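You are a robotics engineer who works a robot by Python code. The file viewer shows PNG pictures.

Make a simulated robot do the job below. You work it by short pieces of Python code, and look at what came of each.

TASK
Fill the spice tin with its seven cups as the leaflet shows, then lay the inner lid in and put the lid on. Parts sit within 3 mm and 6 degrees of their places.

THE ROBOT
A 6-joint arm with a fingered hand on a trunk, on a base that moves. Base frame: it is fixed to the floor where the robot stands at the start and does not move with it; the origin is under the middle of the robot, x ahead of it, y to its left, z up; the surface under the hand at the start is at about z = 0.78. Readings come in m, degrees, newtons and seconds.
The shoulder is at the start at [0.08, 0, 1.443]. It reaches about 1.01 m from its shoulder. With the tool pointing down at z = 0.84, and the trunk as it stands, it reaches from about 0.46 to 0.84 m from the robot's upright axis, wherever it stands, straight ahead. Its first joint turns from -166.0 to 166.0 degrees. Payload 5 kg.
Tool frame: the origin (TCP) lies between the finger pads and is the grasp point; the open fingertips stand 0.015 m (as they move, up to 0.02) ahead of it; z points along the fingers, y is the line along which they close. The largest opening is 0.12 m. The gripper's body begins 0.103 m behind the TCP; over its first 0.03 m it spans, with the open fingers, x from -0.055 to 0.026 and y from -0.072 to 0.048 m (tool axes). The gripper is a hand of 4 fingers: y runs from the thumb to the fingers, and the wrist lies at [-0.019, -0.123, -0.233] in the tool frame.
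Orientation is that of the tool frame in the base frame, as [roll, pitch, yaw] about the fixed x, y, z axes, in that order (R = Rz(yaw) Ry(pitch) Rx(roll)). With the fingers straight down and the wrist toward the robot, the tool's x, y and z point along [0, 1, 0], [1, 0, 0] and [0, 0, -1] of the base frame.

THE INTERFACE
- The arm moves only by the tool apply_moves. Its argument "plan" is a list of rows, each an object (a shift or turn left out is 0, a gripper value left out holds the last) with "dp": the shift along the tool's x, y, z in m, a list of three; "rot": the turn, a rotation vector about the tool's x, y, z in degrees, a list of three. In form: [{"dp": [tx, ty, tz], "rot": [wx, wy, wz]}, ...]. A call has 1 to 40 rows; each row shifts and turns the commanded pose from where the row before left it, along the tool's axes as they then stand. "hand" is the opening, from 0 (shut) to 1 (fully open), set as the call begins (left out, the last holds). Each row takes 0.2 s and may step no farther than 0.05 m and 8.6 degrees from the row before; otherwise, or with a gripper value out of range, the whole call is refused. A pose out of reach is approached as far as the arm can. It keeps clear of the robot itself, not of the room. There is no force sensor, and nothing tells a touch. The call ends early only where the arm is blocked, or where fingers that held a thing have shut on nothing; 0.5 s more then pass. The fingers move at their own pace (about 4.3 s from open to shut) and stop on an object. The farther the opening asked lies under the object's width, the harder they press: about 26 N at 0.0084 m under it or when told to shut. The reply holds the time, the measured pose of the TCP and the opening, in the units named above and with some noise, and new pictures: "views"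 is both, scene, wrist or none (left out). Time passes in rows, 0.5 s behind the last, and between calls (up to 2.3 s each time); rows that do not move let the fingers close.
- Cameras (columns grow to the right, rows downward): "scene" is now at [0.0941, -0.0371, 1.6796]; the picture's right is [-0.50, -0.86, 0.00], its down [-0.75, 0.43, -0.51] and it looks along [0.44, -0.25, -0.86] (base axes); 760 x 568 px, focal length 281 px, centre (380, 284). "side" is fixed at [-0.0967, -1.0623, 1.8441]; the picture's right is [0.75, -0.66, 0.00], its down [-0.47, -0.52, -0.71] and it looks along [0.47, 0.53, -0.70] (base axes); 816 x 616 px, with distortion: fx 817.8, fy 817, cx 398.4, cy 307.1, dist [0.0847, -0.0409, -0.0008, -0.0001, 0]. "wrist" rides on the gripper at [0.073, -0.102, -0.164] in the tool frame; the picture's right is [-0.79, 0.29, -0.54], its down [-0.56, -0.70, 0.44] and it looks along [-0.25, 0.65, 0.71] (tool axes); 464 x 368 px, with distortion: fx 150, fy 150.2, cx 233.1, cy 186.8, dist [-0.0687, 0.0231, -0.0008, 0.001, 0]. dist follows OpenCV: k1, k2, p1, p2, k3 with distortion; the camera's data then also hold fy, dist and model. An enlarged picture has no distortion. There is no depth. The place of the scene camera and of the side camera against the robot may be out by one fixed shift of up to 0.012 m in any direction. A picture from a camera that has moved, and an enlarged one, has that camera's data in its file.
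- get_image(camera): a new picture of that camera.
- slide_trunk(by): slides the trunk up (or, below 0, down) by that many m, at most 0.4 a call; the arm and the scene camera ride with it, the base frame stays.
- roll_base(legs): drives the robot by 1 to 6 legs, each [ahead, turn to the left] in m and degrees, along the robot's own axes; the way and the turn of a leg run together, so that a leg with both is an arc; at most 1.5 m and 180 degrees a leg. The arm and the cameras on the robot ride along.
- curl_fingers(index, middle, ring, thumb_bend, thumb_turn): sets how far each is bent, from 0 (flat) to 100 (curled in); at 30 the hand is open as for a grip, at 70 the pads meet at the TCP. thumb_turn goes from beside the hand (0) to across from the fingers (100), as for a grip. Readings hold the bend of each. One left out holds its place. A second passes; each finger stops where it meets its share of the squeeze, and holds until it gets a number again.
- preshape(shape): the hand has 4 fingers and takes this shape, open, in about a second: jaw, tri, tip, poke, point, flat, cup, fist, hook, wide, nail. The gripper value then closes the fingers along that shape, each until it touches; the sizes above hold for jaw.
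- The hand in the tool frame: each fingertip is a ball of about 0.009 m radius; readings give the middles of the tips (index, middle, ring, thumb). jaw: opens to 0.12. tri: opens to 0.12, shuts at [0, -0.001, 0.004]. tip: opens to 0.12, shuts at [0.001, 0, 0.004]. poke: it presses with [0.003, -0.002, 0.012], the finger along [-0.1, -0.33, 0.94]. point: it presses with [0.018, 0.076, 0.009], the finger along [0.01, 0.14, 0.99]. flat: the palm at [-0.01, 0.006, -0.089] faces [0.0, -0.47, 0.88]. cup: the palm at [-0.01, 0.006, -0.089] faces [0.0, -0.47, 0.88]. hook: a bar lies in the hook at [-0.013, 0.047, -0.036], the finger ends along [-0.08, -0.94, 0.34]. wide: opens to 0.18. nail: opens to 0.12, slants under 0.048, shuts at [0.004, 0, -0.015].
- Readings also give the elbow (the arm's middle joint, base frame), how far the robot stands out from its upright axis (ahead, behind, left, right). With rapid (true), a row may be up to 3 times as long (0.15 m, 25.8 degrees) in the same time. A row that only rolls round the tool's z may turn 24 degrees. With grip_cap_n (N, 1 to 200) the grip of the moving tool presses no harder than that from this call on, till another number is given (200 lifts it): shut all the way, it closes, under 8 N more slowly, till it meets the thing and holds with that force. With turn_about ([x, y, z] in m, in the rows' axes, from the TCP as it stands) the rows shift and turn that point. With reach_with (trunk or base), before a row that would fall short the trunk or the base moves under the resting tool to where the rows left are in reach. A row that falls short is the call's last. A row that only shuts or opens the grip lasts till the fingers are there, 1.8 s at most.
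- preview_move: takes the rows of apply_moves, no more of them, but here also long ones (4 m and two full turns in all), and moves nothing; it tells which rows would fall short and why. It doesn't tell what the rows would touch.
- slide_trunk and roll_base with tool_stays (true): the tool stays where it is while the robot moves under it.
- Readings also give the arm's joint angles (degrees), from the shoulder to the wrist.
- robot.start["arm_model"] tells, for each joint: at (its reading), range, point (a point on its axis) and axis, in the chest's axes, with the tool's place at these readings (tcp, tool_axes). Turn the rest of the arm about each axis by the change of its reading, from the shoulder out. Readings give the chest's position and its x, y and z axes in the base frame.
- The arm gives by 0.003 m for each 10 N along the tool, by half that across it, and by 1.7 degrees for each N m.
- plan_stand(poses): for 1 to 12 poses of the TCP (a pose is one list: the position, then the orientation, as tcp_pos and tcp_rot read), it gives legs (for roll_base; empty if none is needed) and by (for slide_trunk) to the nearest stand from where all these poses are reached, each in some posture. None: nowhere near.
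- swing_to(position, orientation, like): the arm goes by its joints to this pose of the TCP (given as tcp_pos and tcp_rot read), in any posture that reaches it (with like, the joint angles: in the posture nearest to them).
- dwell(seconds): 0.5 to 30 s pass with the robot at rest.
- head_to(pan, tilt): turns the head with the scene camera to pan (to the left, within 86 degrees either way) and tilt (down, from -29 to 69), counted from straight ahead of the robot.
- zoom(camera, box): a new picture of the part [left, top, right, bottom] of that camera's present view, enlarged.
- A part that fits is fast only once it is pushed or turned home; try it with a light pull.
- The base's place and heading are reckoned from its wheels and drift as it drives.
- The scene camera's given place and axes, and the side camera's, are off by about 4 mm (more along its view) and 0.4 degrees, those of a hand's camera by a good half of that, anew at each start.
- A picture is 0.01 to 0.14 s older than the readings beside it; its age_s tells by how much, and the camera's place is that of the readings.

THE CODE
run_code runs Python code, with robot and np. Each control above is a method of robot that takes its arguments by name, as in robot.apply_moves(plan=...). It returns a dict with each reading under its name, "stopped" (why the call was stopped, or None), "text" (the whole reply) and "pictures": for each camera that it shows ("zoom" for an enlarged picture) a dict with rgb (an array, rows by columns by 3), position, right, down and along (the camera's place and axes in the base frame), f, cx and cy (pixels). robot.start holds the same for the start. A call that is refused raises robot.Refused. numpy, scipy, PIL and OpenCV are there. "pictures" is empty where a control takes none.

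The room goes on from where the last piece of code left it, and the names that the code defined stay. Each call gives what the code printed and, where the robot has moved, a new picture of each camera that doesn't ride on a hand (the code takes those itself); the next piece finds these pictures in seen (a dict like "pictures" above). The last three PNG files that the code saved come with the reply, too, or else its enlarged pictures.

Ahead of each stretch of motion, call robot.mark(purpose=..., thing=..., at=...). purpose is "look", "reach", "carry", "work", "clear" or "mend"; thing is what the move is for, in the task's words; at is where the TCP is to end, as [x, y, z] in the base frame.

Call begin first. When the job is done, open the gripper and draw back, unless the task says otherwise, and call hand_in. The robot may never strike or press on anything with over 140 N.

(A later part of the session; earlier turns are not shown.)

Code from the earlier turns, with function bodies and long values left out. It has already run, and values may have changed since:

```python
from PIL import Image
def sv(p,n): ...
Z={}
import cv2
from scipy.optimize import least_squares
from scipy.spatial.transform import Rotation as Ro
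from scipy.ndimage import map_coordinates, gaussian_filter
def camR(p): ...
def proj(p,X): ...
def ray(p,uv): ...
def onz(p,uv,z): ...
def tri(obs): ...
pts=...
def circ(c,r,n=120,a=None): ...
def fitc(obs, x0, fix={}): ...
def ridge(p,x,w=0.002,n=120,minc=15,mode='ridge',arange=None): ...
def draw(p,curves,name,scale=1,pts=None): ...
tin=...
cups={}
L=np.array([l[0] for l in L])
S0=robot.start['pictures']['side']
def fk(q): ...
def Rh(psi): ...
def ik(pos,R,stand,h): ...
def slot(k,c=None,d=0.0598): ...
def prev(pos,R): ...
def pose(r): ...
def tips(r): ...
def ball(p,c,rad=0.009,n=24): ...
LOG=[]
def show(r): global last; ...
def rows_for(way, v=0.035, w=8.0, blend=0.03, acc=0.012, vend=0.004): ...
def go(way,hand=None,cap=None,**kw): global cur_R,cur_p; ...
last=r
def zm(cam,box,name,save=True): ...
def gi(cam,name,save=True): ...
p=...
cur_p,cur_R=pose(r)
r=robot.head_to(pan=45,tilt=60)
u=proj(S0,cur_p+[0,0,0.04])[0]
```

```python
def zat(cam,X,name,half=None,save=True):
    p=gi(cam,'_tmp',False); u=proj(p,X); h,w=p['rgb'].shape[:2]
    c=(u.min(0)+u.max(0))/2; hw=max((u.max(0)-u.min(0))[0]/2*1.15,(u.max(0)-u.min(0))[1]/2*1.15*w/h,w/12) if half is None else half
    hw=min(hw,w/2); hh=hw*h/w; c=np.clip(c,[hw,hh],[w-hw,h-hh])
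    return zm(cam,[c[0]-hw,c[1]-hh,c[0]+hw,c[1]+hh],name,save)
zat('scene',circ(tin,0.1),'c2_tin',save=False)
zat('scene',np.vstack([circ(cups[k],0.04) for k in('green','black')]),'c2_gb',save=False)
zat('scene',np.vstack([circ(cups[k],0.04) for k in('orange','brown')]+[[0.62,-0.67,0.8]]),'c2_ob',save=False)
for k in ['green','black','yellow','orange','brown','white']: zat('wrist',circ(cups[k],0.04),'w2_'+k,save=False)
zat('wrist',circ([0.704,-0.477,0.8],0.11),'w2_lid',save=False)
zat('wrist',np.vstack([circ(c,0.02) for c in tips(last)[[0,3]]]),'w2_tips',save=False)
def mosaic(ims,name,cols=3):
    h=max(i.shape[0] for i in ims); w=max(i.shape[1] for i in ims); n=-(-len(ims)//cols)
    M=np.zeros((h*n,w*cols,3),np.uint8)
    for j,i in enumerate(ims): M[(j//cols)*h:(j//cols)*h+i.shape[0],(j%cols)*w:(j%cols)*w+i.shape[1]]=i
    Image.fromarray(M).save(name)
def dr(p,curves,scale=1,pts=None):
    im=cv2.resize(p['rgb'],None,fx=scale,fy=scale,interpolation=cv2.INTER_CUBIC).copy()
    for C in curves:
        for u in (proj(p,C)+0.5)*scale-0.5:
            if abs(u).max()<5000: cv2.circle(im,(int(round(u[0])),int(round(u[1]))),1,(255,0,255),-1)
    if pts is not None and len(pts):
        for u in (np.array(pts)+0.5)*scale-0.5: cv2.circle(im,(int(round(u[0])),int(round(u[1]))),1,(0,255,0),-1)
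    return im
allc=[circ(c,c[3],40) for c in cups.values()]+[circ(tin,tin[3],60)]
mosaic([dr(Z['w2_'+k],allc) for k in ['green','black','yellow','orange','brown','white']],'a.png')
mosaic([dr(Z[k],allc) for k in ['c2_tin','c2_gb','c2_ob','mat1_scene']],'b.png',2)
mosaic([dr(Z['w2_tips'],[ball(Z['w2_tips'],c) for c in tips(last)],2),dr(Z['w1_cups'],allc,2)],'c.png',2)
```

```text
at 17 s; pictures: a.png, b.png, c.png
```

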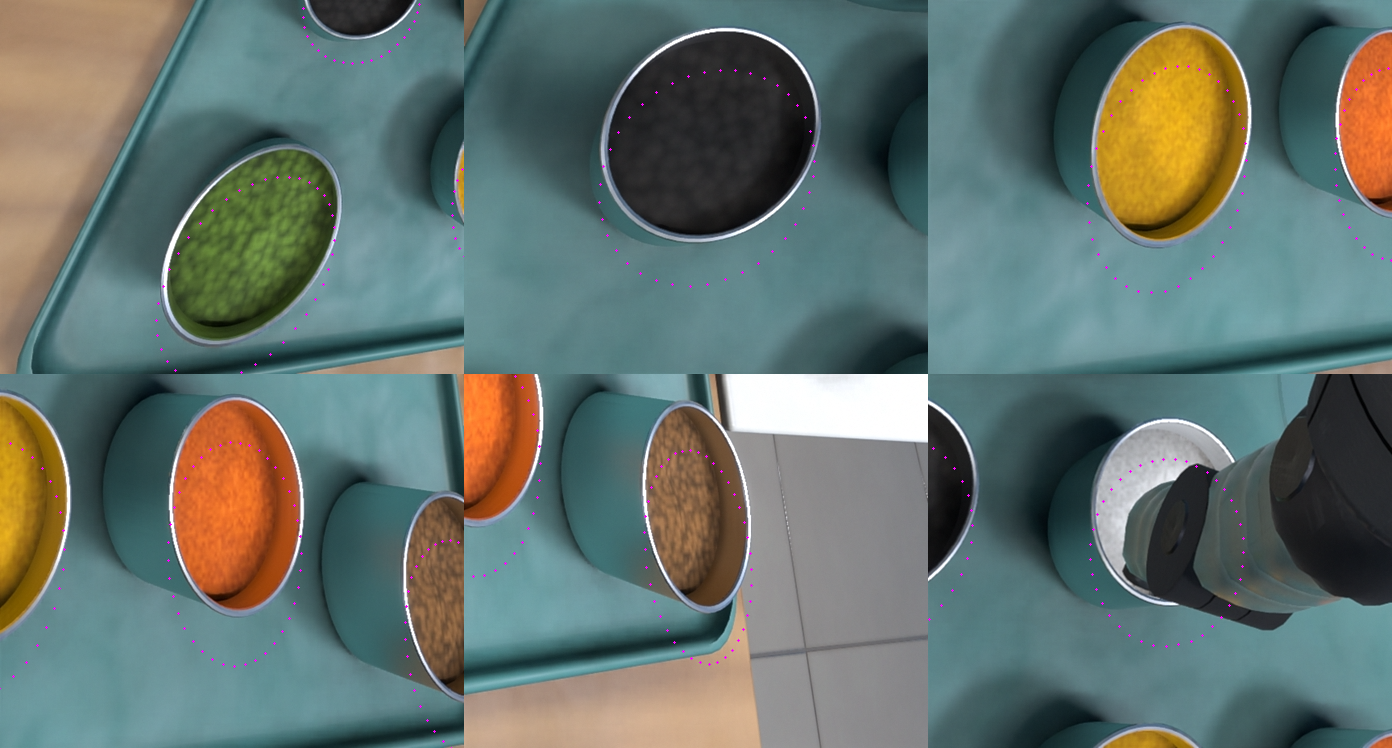

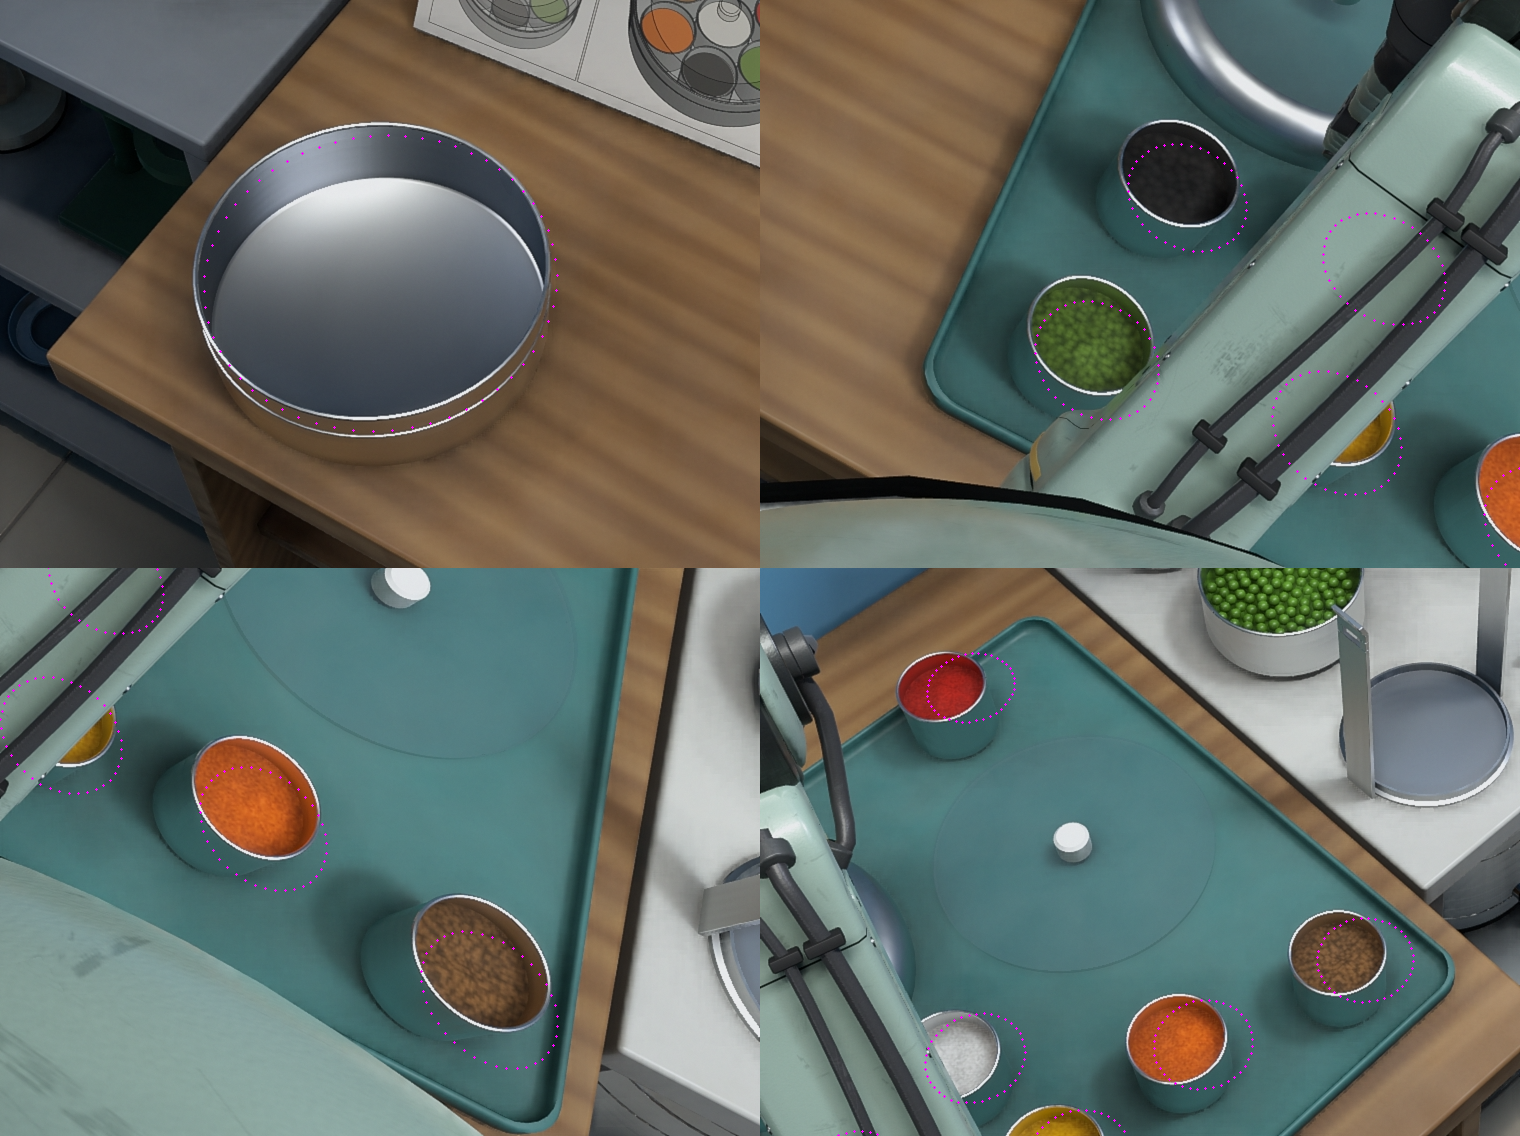

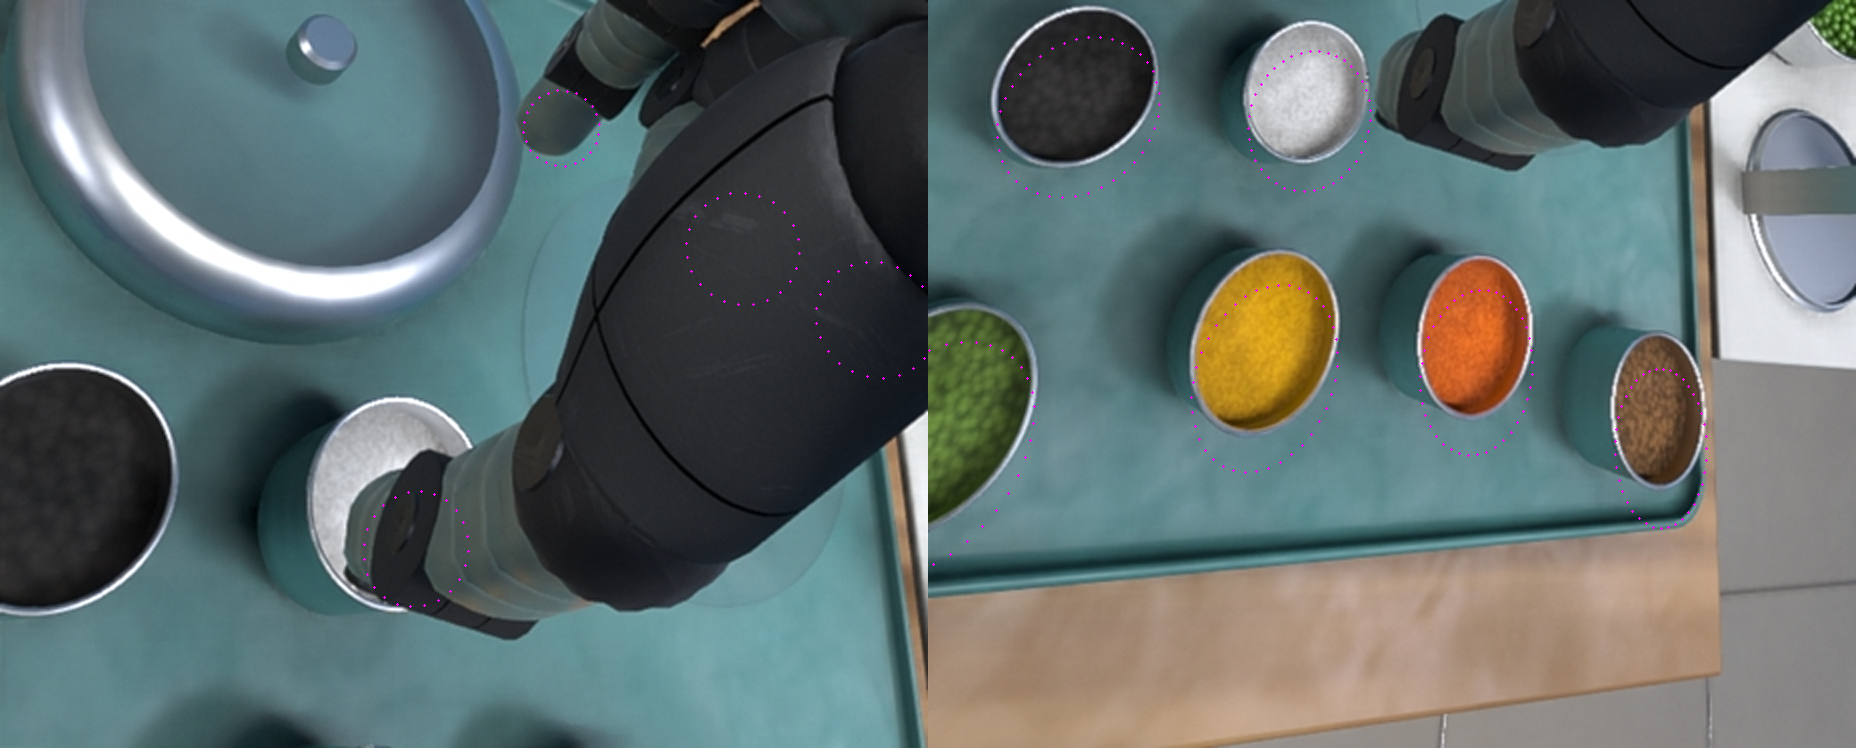

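```python
CAL={g:np.zeros(6) for g in ['side','scene0','scene1','scene','wrist']}
SIG={'side':[20,20,20,1.5,1.5,1.5],'scene0':[20,20,20,1.5,1.5,1.5],'scene1':[8,8,8,.4,.4,.4],'scene':[8,8,8,.4,.4,.4],'wrist':[1.6,1.6,2.5,.2,.2,.2]}
def cor(p,g=None,c=None,dx=0):
    c=CAL[g or p.get('grp',p['cam'])] if c is None else c
    R=camR(p); R2=Ro.from_rotvec(np.radians(c[3:])).as_matrix()@R
    q=dict(p); q['position']=p['position']+R.T@c[:3]*1e-3+dx; q['right'],q['down'],q['along']=R2; return q
def ridge(p,x,w=0.002,n=100,minc=15,mode='ridge',arange=None,mask=None):
    g=gaussian_filter(p['rgb'].astype(float).min(2) if mode=='ridge' else p['rgb'].astype(float).mean(2),0.7)
    out=[]
    for a in (np.linspace(0,2*np.pi,n,endpoint=False) if arange is None else np.radians(np.linspace(*arange,n))):
        rr=np.linspace(x[3]-w,x[3]+w,61)
        uv=proj(p,np.c_[x[0]+rr*np.cos(a),x[1]+rr*np.sin(a),np.full(61,x[2])])
        if uv.min()<1 or uv[:,0].max()>g.shape[1]-2 or uv[:,1].max()>g.shape[0]-2: continue
        v=map_coordinates(g,[uv[:,1],uv[:,0]],order=1)
        if mode=='dark': v=-v
        if mode=='edge': v=np.abs(np.gradient(gaussian_filter(v,1.5)))*15
        i=8+np.argmax(v[8:-8]); b=max(v[:i].min(),v[i:].min())
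        if v[i]-b>minc and v[i]>=v[i-1] and v[i]>=v[i+1]:
            th=b+0.25*(v[i]-b); i0=i1=i
            while i0>0 and v[i0-1]>th: i0-=1
            while i1<60 and v[i1+1]>th: i1+=1
            u=(uv[i0]+uv[i1])/2
            if mask is None or mask(u): out.append(u)
    return np.array(out).reshape(-1,2)
def find(p,x,rng=0.018,tol=0.0006,**kw):
    x=np.array(x,float); g=p['rgb'].astype(float).min(2); s=max(0.8,p['f']/np.linalg.norm(x[:3]-p['position'])*0.0005)
    sc=np.clip(gaussian_filter(g,s)-gaussian_filter(g,2.5*s),-5,14); best=(-1e9,0)
    ds=np.arange(-rng,rng+1e-9,0.0007); D=np.array([[a,b,0] for a in ds for b in ds]); C=circ(x,x[3],70)
    uv=proj(p,(D[:,None]+C[None]).reshape(-1,3)); v=map_coordinates(sc,[uv[:,1],uv[:,0]],order=1).reshape(len(D),-1).mean(1)
    x[:3]+=D[np.argmax(v)]
    for it in range(2):
        uv=ridge(p,x,**kw)
        if len(uv)<12: return x,uv
        x,e=fitc([(p,uv)],x,{2:x[2],3:x[3]} if len(uv)<60 else {2:x[2]})
        d=np.linalg.norm(onz(p,uv,x[2])[:,:2]-x[:2],axis=1)-x[3]; uv=uv[abs(d)<tol]
    return x,uv
for n in ['tin_side','cups_side','cups_side2','red_side','lid_side','inner_side','hand_side6']: Z[n]['cam']='side'
for n in ['tin_scene','matscene']+[k+'_scene' for k in cups]: Z[n]['cam']='scene'; Z[n]['grp']='scene0'
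Z['mat1_scene']['grp']='scene1'
OBS=[]
todo=[('tin_side','tin'),('tin_scene','tin'),('c2_tin','tin')]+[(pts[k][1],k) for k in cups]+[(k+'_scene',k) for k in cups]+[('c2_gb','green'),('c2_gb','black'),('c2_ob','orange'),('c2_ob','brown')]+[('mat1_scene',k) for k in('red','orange','brown')]+[('w2_'+k,k) for k in ['green','black','yellow','orange','brown']]+[('w1_cups',k) for k in ['black','yellow','orange','brown']]
for n,k in todo:
    x,uv=find(Z[n],tin if k=='tin' else cups[k]); OBS.append((n,k,uv)); print(n,k,x,len(uv))
PAR={'zc':821.,'rc':28.,'zt':827.,'rt':92.5}
for k,c in list(cups.items())+[('tin',tin)]: PAR[k+'x']=c[0]*1000+8; PAR[k+'y']=c[1]*1000
def obj(k,P=None):
    P=P or PAR
    if k.startswith('tin'): return np.array([P[k+'x'],P[k+'y'],P['zt'],P['rt']])/1000
    return np.array([P[k+'x'],P[k+'y'],P.get(k+'z',P['zs'] if k.endswith('_in') else P['zc']),P['rc']])/1000
PTS=[] # (picture, known world point, uv, sigma mm)
EXTRA=[]
def bundle(verbose=True):
    keys=list(PAR); gs=list(CAL); stops=sorted({Z[n]['r']['t'] for n,_,_ in OBS if Z[n]['cam']=='wrist'})
    pre=[(Z[n],k,ray(Z[n],uv)@camR(Z[n]).T,camR(Z[n])) for n,k,uv in OBS]
    def un(v): return dict(zip(keys,v)),{g:v[len(keys)+6*i:len(keys)+6*i+6] for i,g in enumerate(gs)},dict(zip(stops,v[len(keys)+6*len(gs):].reshape(-1,3)))
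    def res(v,det=False):
        P,C,S=un(v); out=[]; Rg={g:Ro.from_rotvec(np.radians(C[g][3:])).as_matrix() for g in gs}
        for p,k,rc,R in pre:
            g=p.get('grp',p['cam']); o=p['position']+R.T@C[g][:3]*1e-3+(S[p['r']['t']]*1e-3 if g=='wrist' else 0); r=rc@(Rg[g]@R); x=obj(k,P)
            X=o+r*((x[2]-o[2])/r[:,2])[:,None]; d=(np.linalg.norm(X[:,:2]-x[:2],axis=1)-x[3])*1000
            out.append(d if det else d/0.25*np.sqrt(6/max(len(d),40)))
        for n,X,uv,s in PTS:
            p=Z[n]; q=cor(p,c=C[p.get('grp',p['cam'])]); d=(proj(q,X)[0]-uv)*np.linalg.norm(X-q['position'])/q['f']*1000; out.append(d if det else d/s)
        if det: return out
        return np.concatenate(out+[C[g]/SIG[g] for g in gs]+[S[s]/0.3 for s in stops]+[np.atleast_1d(f(P)) for f in EXTRA])
    s=least_squares(res,np.r_[[PAR[k] for k in keys],np.concatenate([CAL[g] for g in gs]),np.zeros(3*len(stops))],method='lm')
    P,C,S=un(s.x); PAR.update(P); CAL.update(C); sd=np.sqrt(np.diag(np.linalg.pinv(s.jac.T@s.jac)))
    if verbose:
        print({k:(round(float(P[k]),1),round(float(sd[i]),1)) for i,k in enumerate(keys)}); print(CAL)
        dd=res(s.x,True); print([(n,k,round(float(np.sqrt(np.mean(d**2))),2)) for (n,k,_),d in zip(OBS,dd) if np.sqrt(np.mean(d**2))>0.35],dd[len(OBS):],'cost',s.cost)
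bundle()
mosaic([dr(cor(Z[n]),[ball(cor(Z[n]),c) for c in tips(Z[n]['r'])]) for n in ['h1_side','h2_side']],'a.png',2)
```

```text
tin_side tin [0.5318 0.0121 0.8268 0.0927] 73
tin_scene tin [0.5311 0.0125 0.8268 0.0925] 58
c2_tin tin [0.5364 0.02   0.8268 0.093 ] 97
cups_side white [ 0.5546 -0.5099  0.8214  0.0279] 43
cups_side green [ 0.4561 -0.397   0.8219  0.028 ] 100
cups_side black [ 0.5536 -0.417   0.8215  0.0281] 100
cups_side yellow [ 0.4662 -0.5036  0.8221  0.028 ] 100
cups_side2 orange [ 0.4594 -0.597   0.8223  0.028 ] 100
cups_side2 brown [ 0.4227 -0.6968  0.8225  0.028 ] 100
red_side red [ 0.7505 -0.6924  0.8215  0.0281] 96
white_scene white [ 0.555  -0.5102  0.8214  0.0279] 35
green_scene green [ 0.4563 -0.3971  0.8219  0.0282] 100
black_scene black [ 0.554  -0.4171  0.8215  0.0282] 98
yellow_scene yellow [ 0.4668 -0.5038  0.8221  0.0281] 100
orange_scene orange [ 0.4603 -0.5973  0.8223  0.0282] 99
brown_scene brown [ 0.4238 -0.6971  0.8225  0.0281] 100
red_scene red [ 0.7517 -0.6924  0.8215  0.0283] 72
c2_gb green [ 0.4669 -0.3916  0.8219  0.0281] 85
c2_gb black [ 0.565  -0.4104  0.8215  0.0282] 98
c2_ob orange [ 0.4734 -0.5923  0.8223  0.0282] 100
c2_ob brown [ 0.4382 -0.6929  0.8225  0.0282] 100
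mat1_scene red [ 0.7666 -0.6812  0.8215  0.0282] 86
mat1_scene orange [ 0.4742 -0.5903  0.8223  0.0281] 100
mat1_scene brown [ 0.4391 -0.6906  0.8225  0.0281] 99
w2_green green [ 0.4658 -0.3963  0.8219  0.0286] 99
w2_black black [ 0.5651 -0.4156  0.8215  0.0287] 100
w2_yellow yellow [ 0.4776 -0.5045  0.8221  0.0284] 100
w2_orange orange [ 0.4722 -0.5994  0.8223  0.0284] 100
w2_brown brown [ 0.4364 -0.7009  0.8225  0.0285] 100
w1_cups black [ 0.5644 -0.4135  0.8215  0.0286] 100
w1_cups yellow [ 0.4775 -0.5022  0.8221  0.0283] 96
w1_cups orange [ 0.4721 -0.5963  0.8223  0.0284] 99
w1_cups brown [ 0.4367 -0.6974  0.8225  0.0283] 93
{'zc': (829.7, 2.5), 'rc': (27.9, 0.1), 'zt': (835.5, 2.6), 'rt': (92.1, 0.4), 'whitex': (565.2, 2.0), 'whitey': (-505.5, 1.9), 'greenx': (466.4, 1.9), 'greeny': (-394.8, 1.8), 'blackx': (563.2, 1.9), 'blacky': (-413.4, 1.8), 'yellowx': (477.9, 1.9), 'yellowy': (-500.4, 1.9), 'orangex': (472.5, 2.0), 'orangey': (-593.2, 2.0), 'brownx': (437.4, 2.1), 'browny': (-692.8, 2.3), 'redx': (762.0, 2.4), 'redy': (-684.0, 2.4), 'tinx': (536.0, 2.2), 'tiny': (12.4, 2.3)}
{'side': array([19.1147, -7.4947, 10.9251, -0.1489,  0.6172,  0.53  ]), 'scene0': array([ 0.6242, -9.2037,  4.7525, -0.0102,  0.388 ,  0.4721]), 'scene1': array([ 1.615 , -3.4218,  1.7522, -0.0278, -0.0393, -0.1762]), 'scene': array([ 6.5468, -0.7186,  0.3064, -0.0632,  0.0508, -0.1512]), 'wrist': array([-0.3669,  0.2341, -0.9959, -0.0117, -0.1128,  0.0234])}
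[] [] cost 43.5059000836824
at 17 s; pictures: a.png
```

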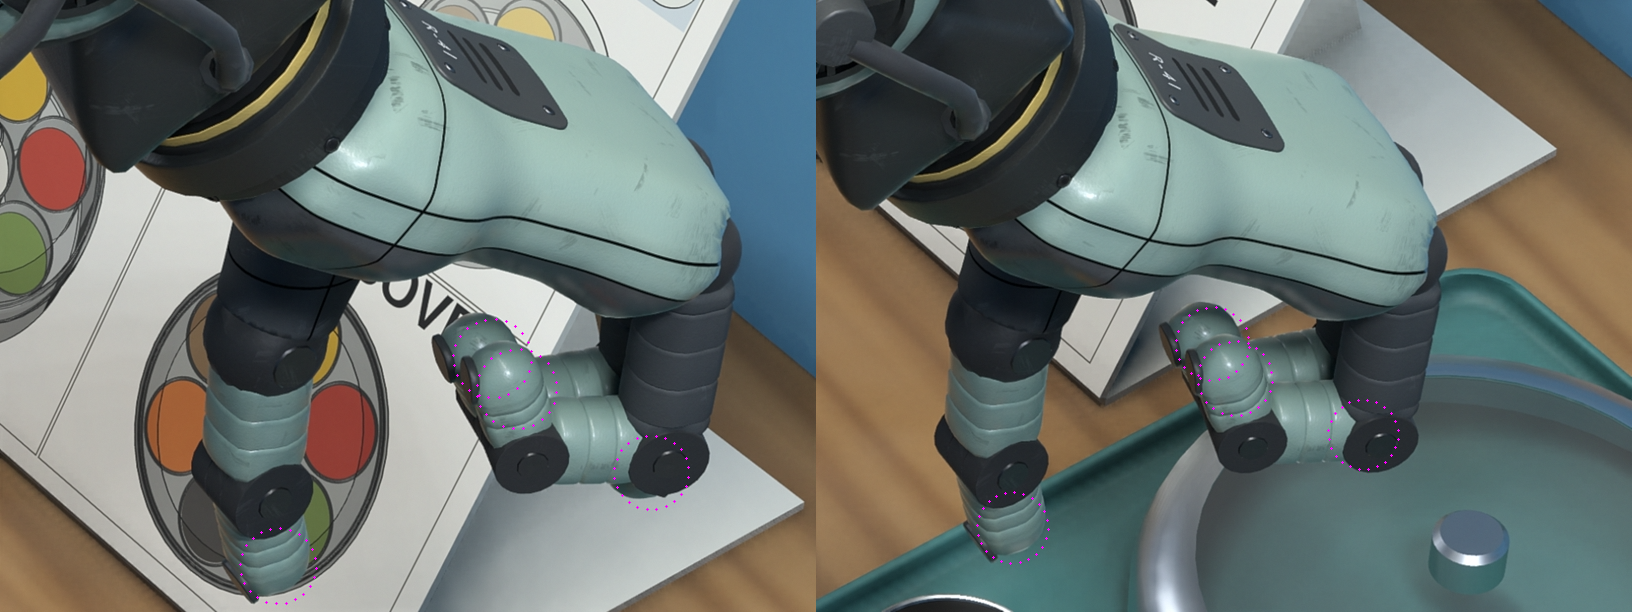

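```python
for n,i,uv in [('h1_side',2,(510,381)),('h1_side',3,(268,557)),('h2_side',2,(414,370)),('h2_side',3,(188,517))]:
    PTS.append((n,tips(Z[n]['r'])[i],np.array(uv,float),1.0))
bundle()
c=obj('white')
robot.mark(purpose='reach',thing='white cup',at=[c[0],c[1],c[2]-0.004])
go([([c[0],c[1],c[2]+0.03],Rh(-42))])
def handpics(tag,X,zs=('wrist','side','scene')):
    for cam in zs: zat(cam,X,tag+'_'+cam,save=False)
X=np.vstack([circ(c,0.035)]+[circ(t,0.015) for t in tips(last)[[0,3]]])
def zat(cam,X,name,half=None,save=False):
    p=cor(gi(cam,'_tmp',False)); u=proj(p,X); h,w=p['rgb'].shape[:2]
    c=(u.min(0)+u.max(0))/2; hw=max((u.max(0)-u.min(0))[0]/2*1.1,(u.max(0)-u.min(0))[1]/2*1.1*w/h,w/12) if half is None else half
    hw=min(hw,w/2); hh=hw*h/w; c=np.clip(c,[hw,hh],[w-hw,h-hh])
    return zm(cam,[c[0]-hw,c[1]-hh,c[0]+hw,c[1]+hh],name,save)
handpics('h3',X)
def view(tag,curves,name='a.png',zs=('wrist','side','scene'),tp=True):
    ims=[]
    for cam in zs:
        q=cor(Z[tag+'_'+cam]); ims.append(dr(q,curves+([ball(q,t) for t in tips(q['r'])[[0,3]]] if tp else []),1.65 if cam=='wrist' else 1))
    mosaic(ims,name,2)
view('h3',[circ(c,c[3],40)])
gi('wrist','w3');
```

```text
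{'zc': (827.5, 1.6), 'rc': (27.9, 0.1), 'zt': (833.2, 1.7), 'rt': (92.2, 0.3), 'whitex': (566.0, 1.1), 'whitey': (-507.4, 1.0), 'greenx': (467.1, 1.0), 'greeny': (-396.4, 1.0), 'blackx': (564.0, 1.1), 'blacky': (-415.1, 1.0), 'yellowx': (478.5, 1.1), 'yellowy': (-502.2, 0.9), 'orangex': (473.1, 1.1), 'orangey': (-595.2, 1.0), 'brownx': (437.9, 1.3), 'browny': (-694.9, 1.1), 'redx': (763.0, 1.6), 'redy': (-686.2, 1.4), 'tinx': (536.8, 1.6), 'tiny': (11.4, 2.1)}
{'side': array([20.5863, -5.4926,  9.6875, -0.1496,  0.6091,  0.5188]), 'scene0': array([ 1.3379, -9.3066,  5.7403, -0.0083,  0.3776,  0.46  ]), 'scene1': array([ 2.3477, -3.9784,  2.9738, -0.0299, -0.0571, -0.1847]), 'scene': array([ 7.7768,  0.134 ,  0.9407, -0.0601,  0.0428, -0.1645]), 'wrist': array([ 0.0132,  0.8252,  1.3137, -0.0106, -0.1253,  0.013 ])}
[] [array([-0.2381, -0.1644]), array([0.6852, 0.098 ]), array([-0.6087, -0.0645]), array([0.4297, 0.5755])] cost 44.89453564868853
7 rows
{'stopped': None, 't': 18.4, 'tcp_pos': [0.5683, -0.5057, 0.8573], 'tcp_rot': [179.7, 0.0, 48.0], 'grip_width': 0.0812, 'bend': [43.0, 93.0, 95.0, 43.0, 100.0], 'fingertips': [[-0.0003, 0.048, 0.0048], [-0.0117, -0.0041, -0.0557], [-0.0328, -0.0081, -0.0646], [-0.0011, -0.0506, 0.0041]], 'joint angles': [-0.9, 6.3, 0.0, 117.5, -13.1, -88.6, 18.1]}
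  cmd [ 0.566  -0.5074  0.8575] err mm [ 2.343   1.6985 -0.1539]
at 18 s; pictures: scene, side, a.png, w3.png
```

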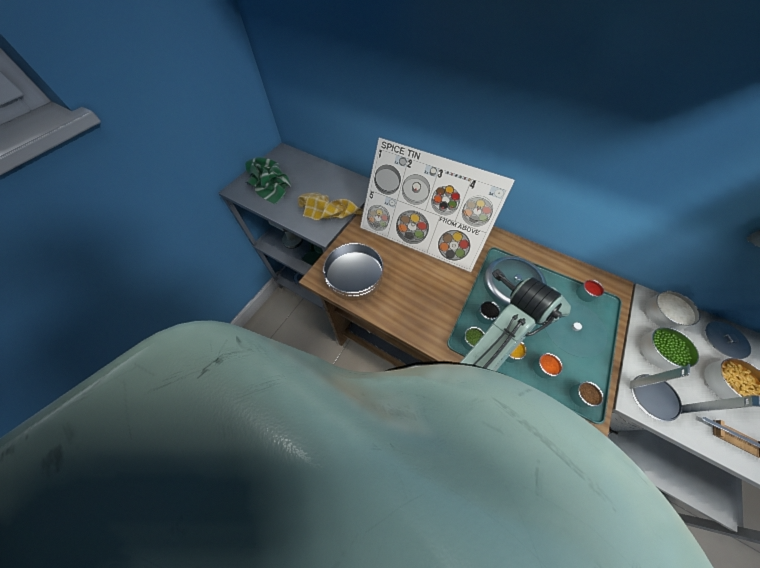

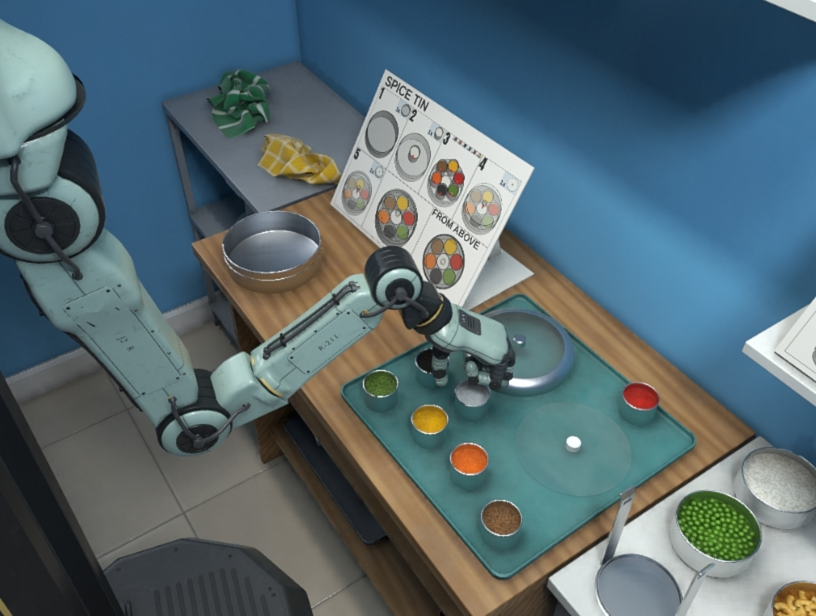

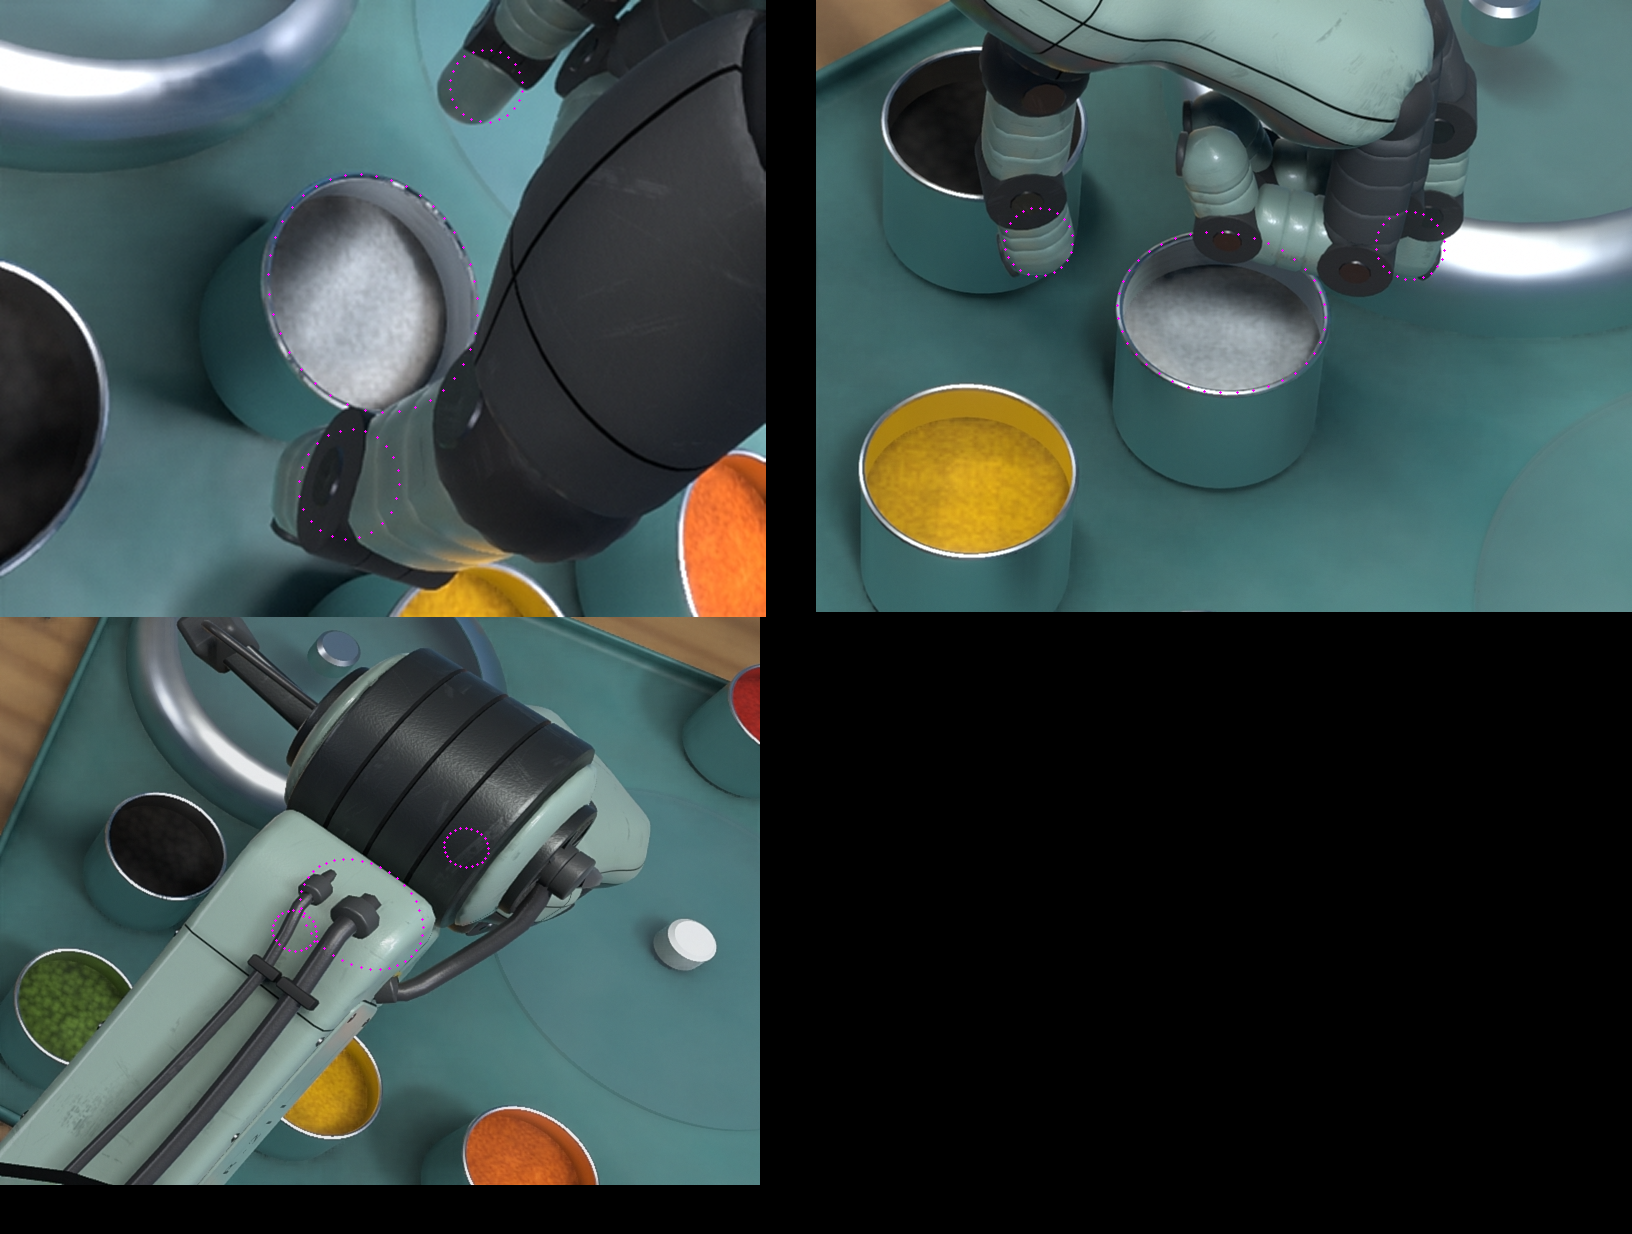

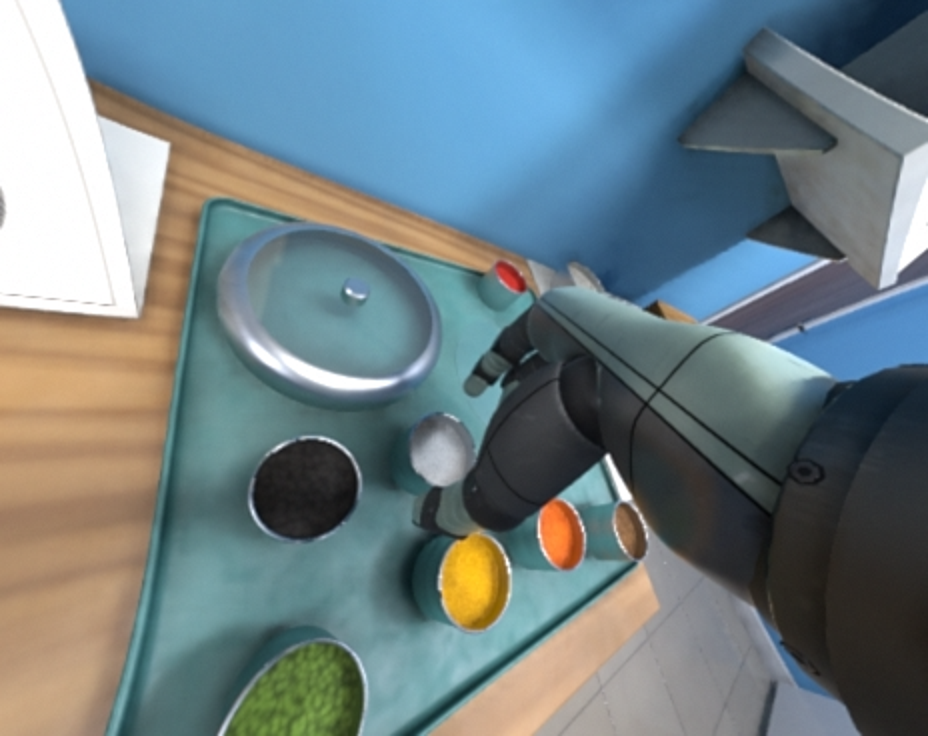

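```python
for n in ['w1','w2','w2_tips','h3_wrist','w3']:
    p=Z[n]; P,R=pose(p['r']); print(n,p['position'],R.T@(p['position']-P),R.T@p['along'],R.T@p['right'],p['age_s'])
p=robot.start['pictures']['wrist']; P,R=pose(robot.start); print(R.T@(p['position']-P),R.T@p['along'],R.T@p['right'])
p=gi('wrist','w3b',False); P,R=pose(p['r']); print(p['position'],R.T@(p['position']-P),R.T@p['along'],R.T@p['right'])
print(robot.preview_move(plan=[{'dp':[0,0,0]}])); print(tips(last))
```

```text
w1 [ 0.5215 -0.37    1.2143] [ 0.0737 -0.1005 -0.1642] [-0.2534  0.6523  0.7143] [-0.7895  0.2873 -0.5424] 0.119
w2 [ 0.5216 -0.3714  1.1044] [ 0.0717 -0.1    -0.1636] [-0.252   0.6546  0.7128] [-0.7901  0.286  -0.5421] 0.106
w2_tips [ 0.5216 -0.3714  1.1044] [ 0.0717 -0.1    -0.1636] [-0.252   0.6546  0.7128] [-0.7901  0.286  -0.5421] 0.106
h3_wrist [ 0.5402 -0.382   1.0209] [ 0.0731 -0.1028 -0.1641] [-0.253   0.6509  0.7157] [-0.7899  0.2881 -0.5414] 0.093
w3 [ 0.5402 -0.382   1.0209] [ 0.0731 -0.1028 -0.1641] [-0.253   0.6509  0.7157] [-0.7899  0.2881 -0.5414] 0.093
[ 0.0727 -0.1013 -0.1648] [-0.249   0.6529  0.7153] [-0.7902  0.29   -0.5399]
[ 0.5402 -0.382   1.0209] [ 0.0731 -0.1028 -0.1641] [-0.253   0.6509  0.7157] [-0.7899  0.2881 -0.5414]
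{'stopped': None, 'text': 'every row is in reach\nfingertips at the last pose, as now bent (base frame): [[0.601, -0.54, 0.851], [0.555, -0.514, 0.912], [0.538, -0.527, 0.921], [0.528, -0.474, 0.852]]', 'every row is in reach': '', 'fingertips at the last pose, as now bent (base frame)': [[0.601, -0.54, 0.851], [0.555, -0.514, 0.912], [0.538, -0.527, 0.921], [0.528, -0.474, 0.852]], 'pictures': {}}
[[ 0.6038 -0.5381  0.8528]
 [ 0.5572 -0.5115  0.913 ]
 [ 0.5401 -0.5244  0.9219]
 [ 0.53   -0.4727  0.8529]]
at 18 s; pictures: scene, side
```

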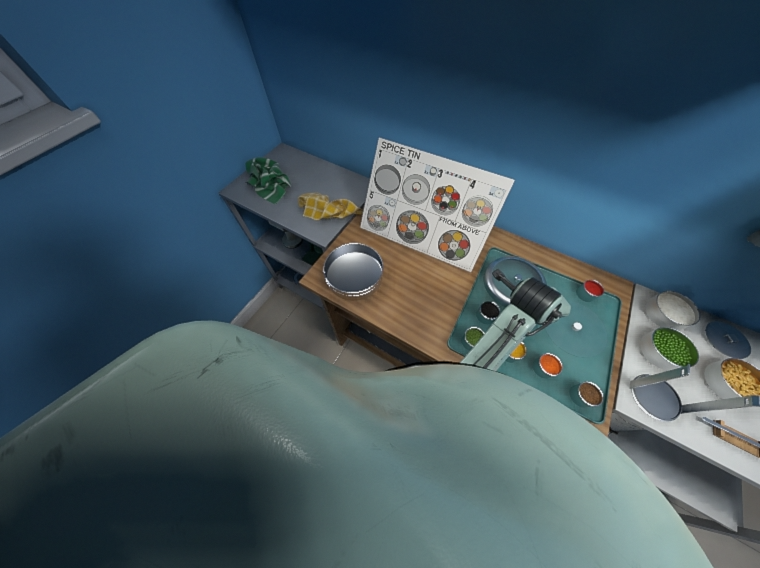

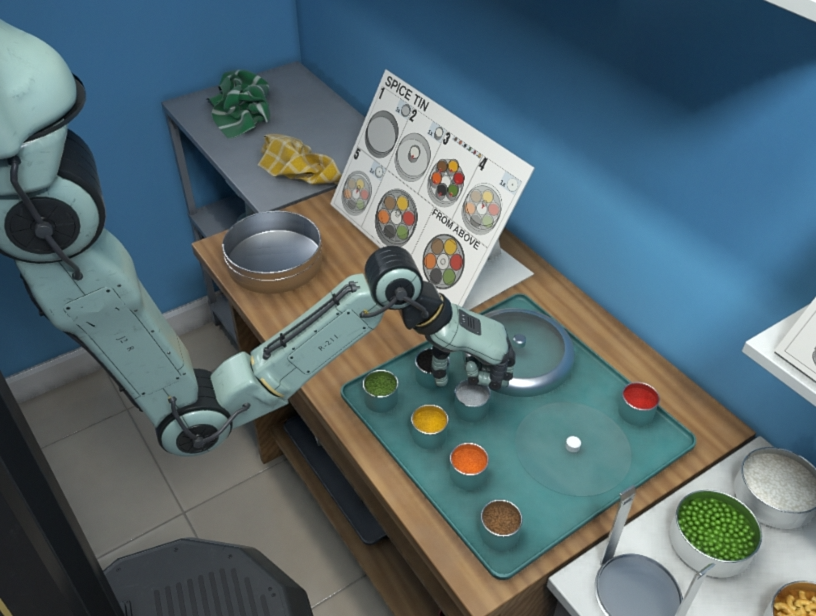

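```python
WP=np.array([0.0729,-0.1016,-0.1642]); _a=np.array([-0.252,0.6527,0.7145]); _r=np.array([-0.79,0.288,-0.5415]); WR=camR({'right':_r,'down':np.cross(_a,_r),'along':_a})
def retie(p):
    if p.get('cam')=='wrist' and 'r' in p and 'orig' not in p:
        p['orig']={k:p[k] for k in('position','right','down','along')}; P,R=pose(p['r']); p['position']=P+R@WP; p['right'],p['down'],p['along']=WR@R.T
    return p
_zm,_gi=zm,gi
def zm(*a,**k): return retie(_zm(*a,**k))
def gi(*a,**k): return retie(_gi(*a,**k))
for p in Z.values(): retie(p)
def addobs(n,k,rng=0.004,minn=25,**kw):
    x,uv=find(cor(Z[n]),obj(k),rng=rng,**kw); print(n,k,((x-obj(k))*1000).round(2),len(uv))
    if len(uv)>=minn: OBS.append((n,k,uv))
for k in ['black','yellow','orange','red']:
    zat('wrist',circ(obj(k),0.036),'w3_'+k); addobs('w3_'+k,k)
zat('scene',circ(obj('red'),0.036),'c3_red'); addobs('c3_red','red')
PTS.append(('h3_side',tips(last)[3],np.array([222.,240]),1.0)); PTS.append(('h3_side',tips(last)[2],np.array([402.,160]),1.0))
bundle()
zat('wrist',circ(tips(last)[0],0.012),'h3i_wrist'); zat('wrist',circ(tips(last)[3],0.02),'h3t_wrist')
ims=[]
for n in ['h3i_wrist','h3t_wrist']:
    q=cor(Z[n]); ims.append(dr(q,[ball(q,t,n=40) for t in tips(last)[[0,3]]],2))
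mosaic(ims,'a.png',2)
q=cor(Z['h3_side']); Image.fromarray(dr(q,[ball(q,t,n=40) for t in tips(last)],3)[150:1000,400:2100]).save('b.png'); print(proj(q,tips(last)))
```

```text
w3_black black [0.34 0.07 0.   0.21] 93
w3_yellow yellow [ 0.33 -0.45  0.    0.  ] 92
w3_orange orange [ 0.39 -0.87  0.    0.01] 91
w3_red red [ 2.07 -1.27  0.    0.29] 66
c3_red red [0.01 0.12 0.   0.11] 86
{'zc': (831.0, 1.0), 'rc': (27.8, 0.1), 'zt': (836.7, 1.1), 'rt': (91.8, 0.2), 'whitex': (563.6, 0.7), 'whitey': (-509.6, 0.6), 'greenx': (465.0, 0.7), 'greeny': (-399.2, 0.6), 'blackx': (561.6, 0.7), 'blacky': (-417.8, 0.6), 'yellowx': (476.5, 0.7), 'yellowy': (-504.6, 0.6), 'orangex': (471.2, 0.8), 'orangey': (-597.2, 0.7), 'brownx': (436.2, 1.0), 'browny': (-696.4, 0.8), 'redx': (760.0, 1.1), 'redy': (-687.5, 1.0), 'tinx': (534.1, 1.4), 'tiny': (6.9, 1.3)}
{'side': array([21.2779, -5.1128, 10.4826, -0.1506,  0.6369,  0.5615]), 'scene0': array([  5.9342, -10.6944,   6.5936,  -0.0072,   0.414 ,   0.5052]), 'scene1': array([ 5.0346, -6.0119,  4.1284, -0.0226, -0.0194, -0.1389]), 'scene': array([10.6935,  1.7794, -0.3715, -0.0604,  0.0561, -0.12  ]), 'wrist': array([ 4.2779,  1.6124,  1.3422,  0.0433, -0.1078,  0.0347])}
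[] [array([-0.249 , -0.5058]), array([ 0.6314, -0.2475]), array([-0.6461, -0.3451]), array([0.3523, 0.2833]), array([-0.0128,  0.2132]), array([0.0385, 0.0817])] cost 59.57496467910898
[[593.8013 244.6073]
 [412.2782 121.5906]
 [402.1524 160.3238]
 [221.9519 240.7987]]
at 18 s; pictures: a.png, b.png
```

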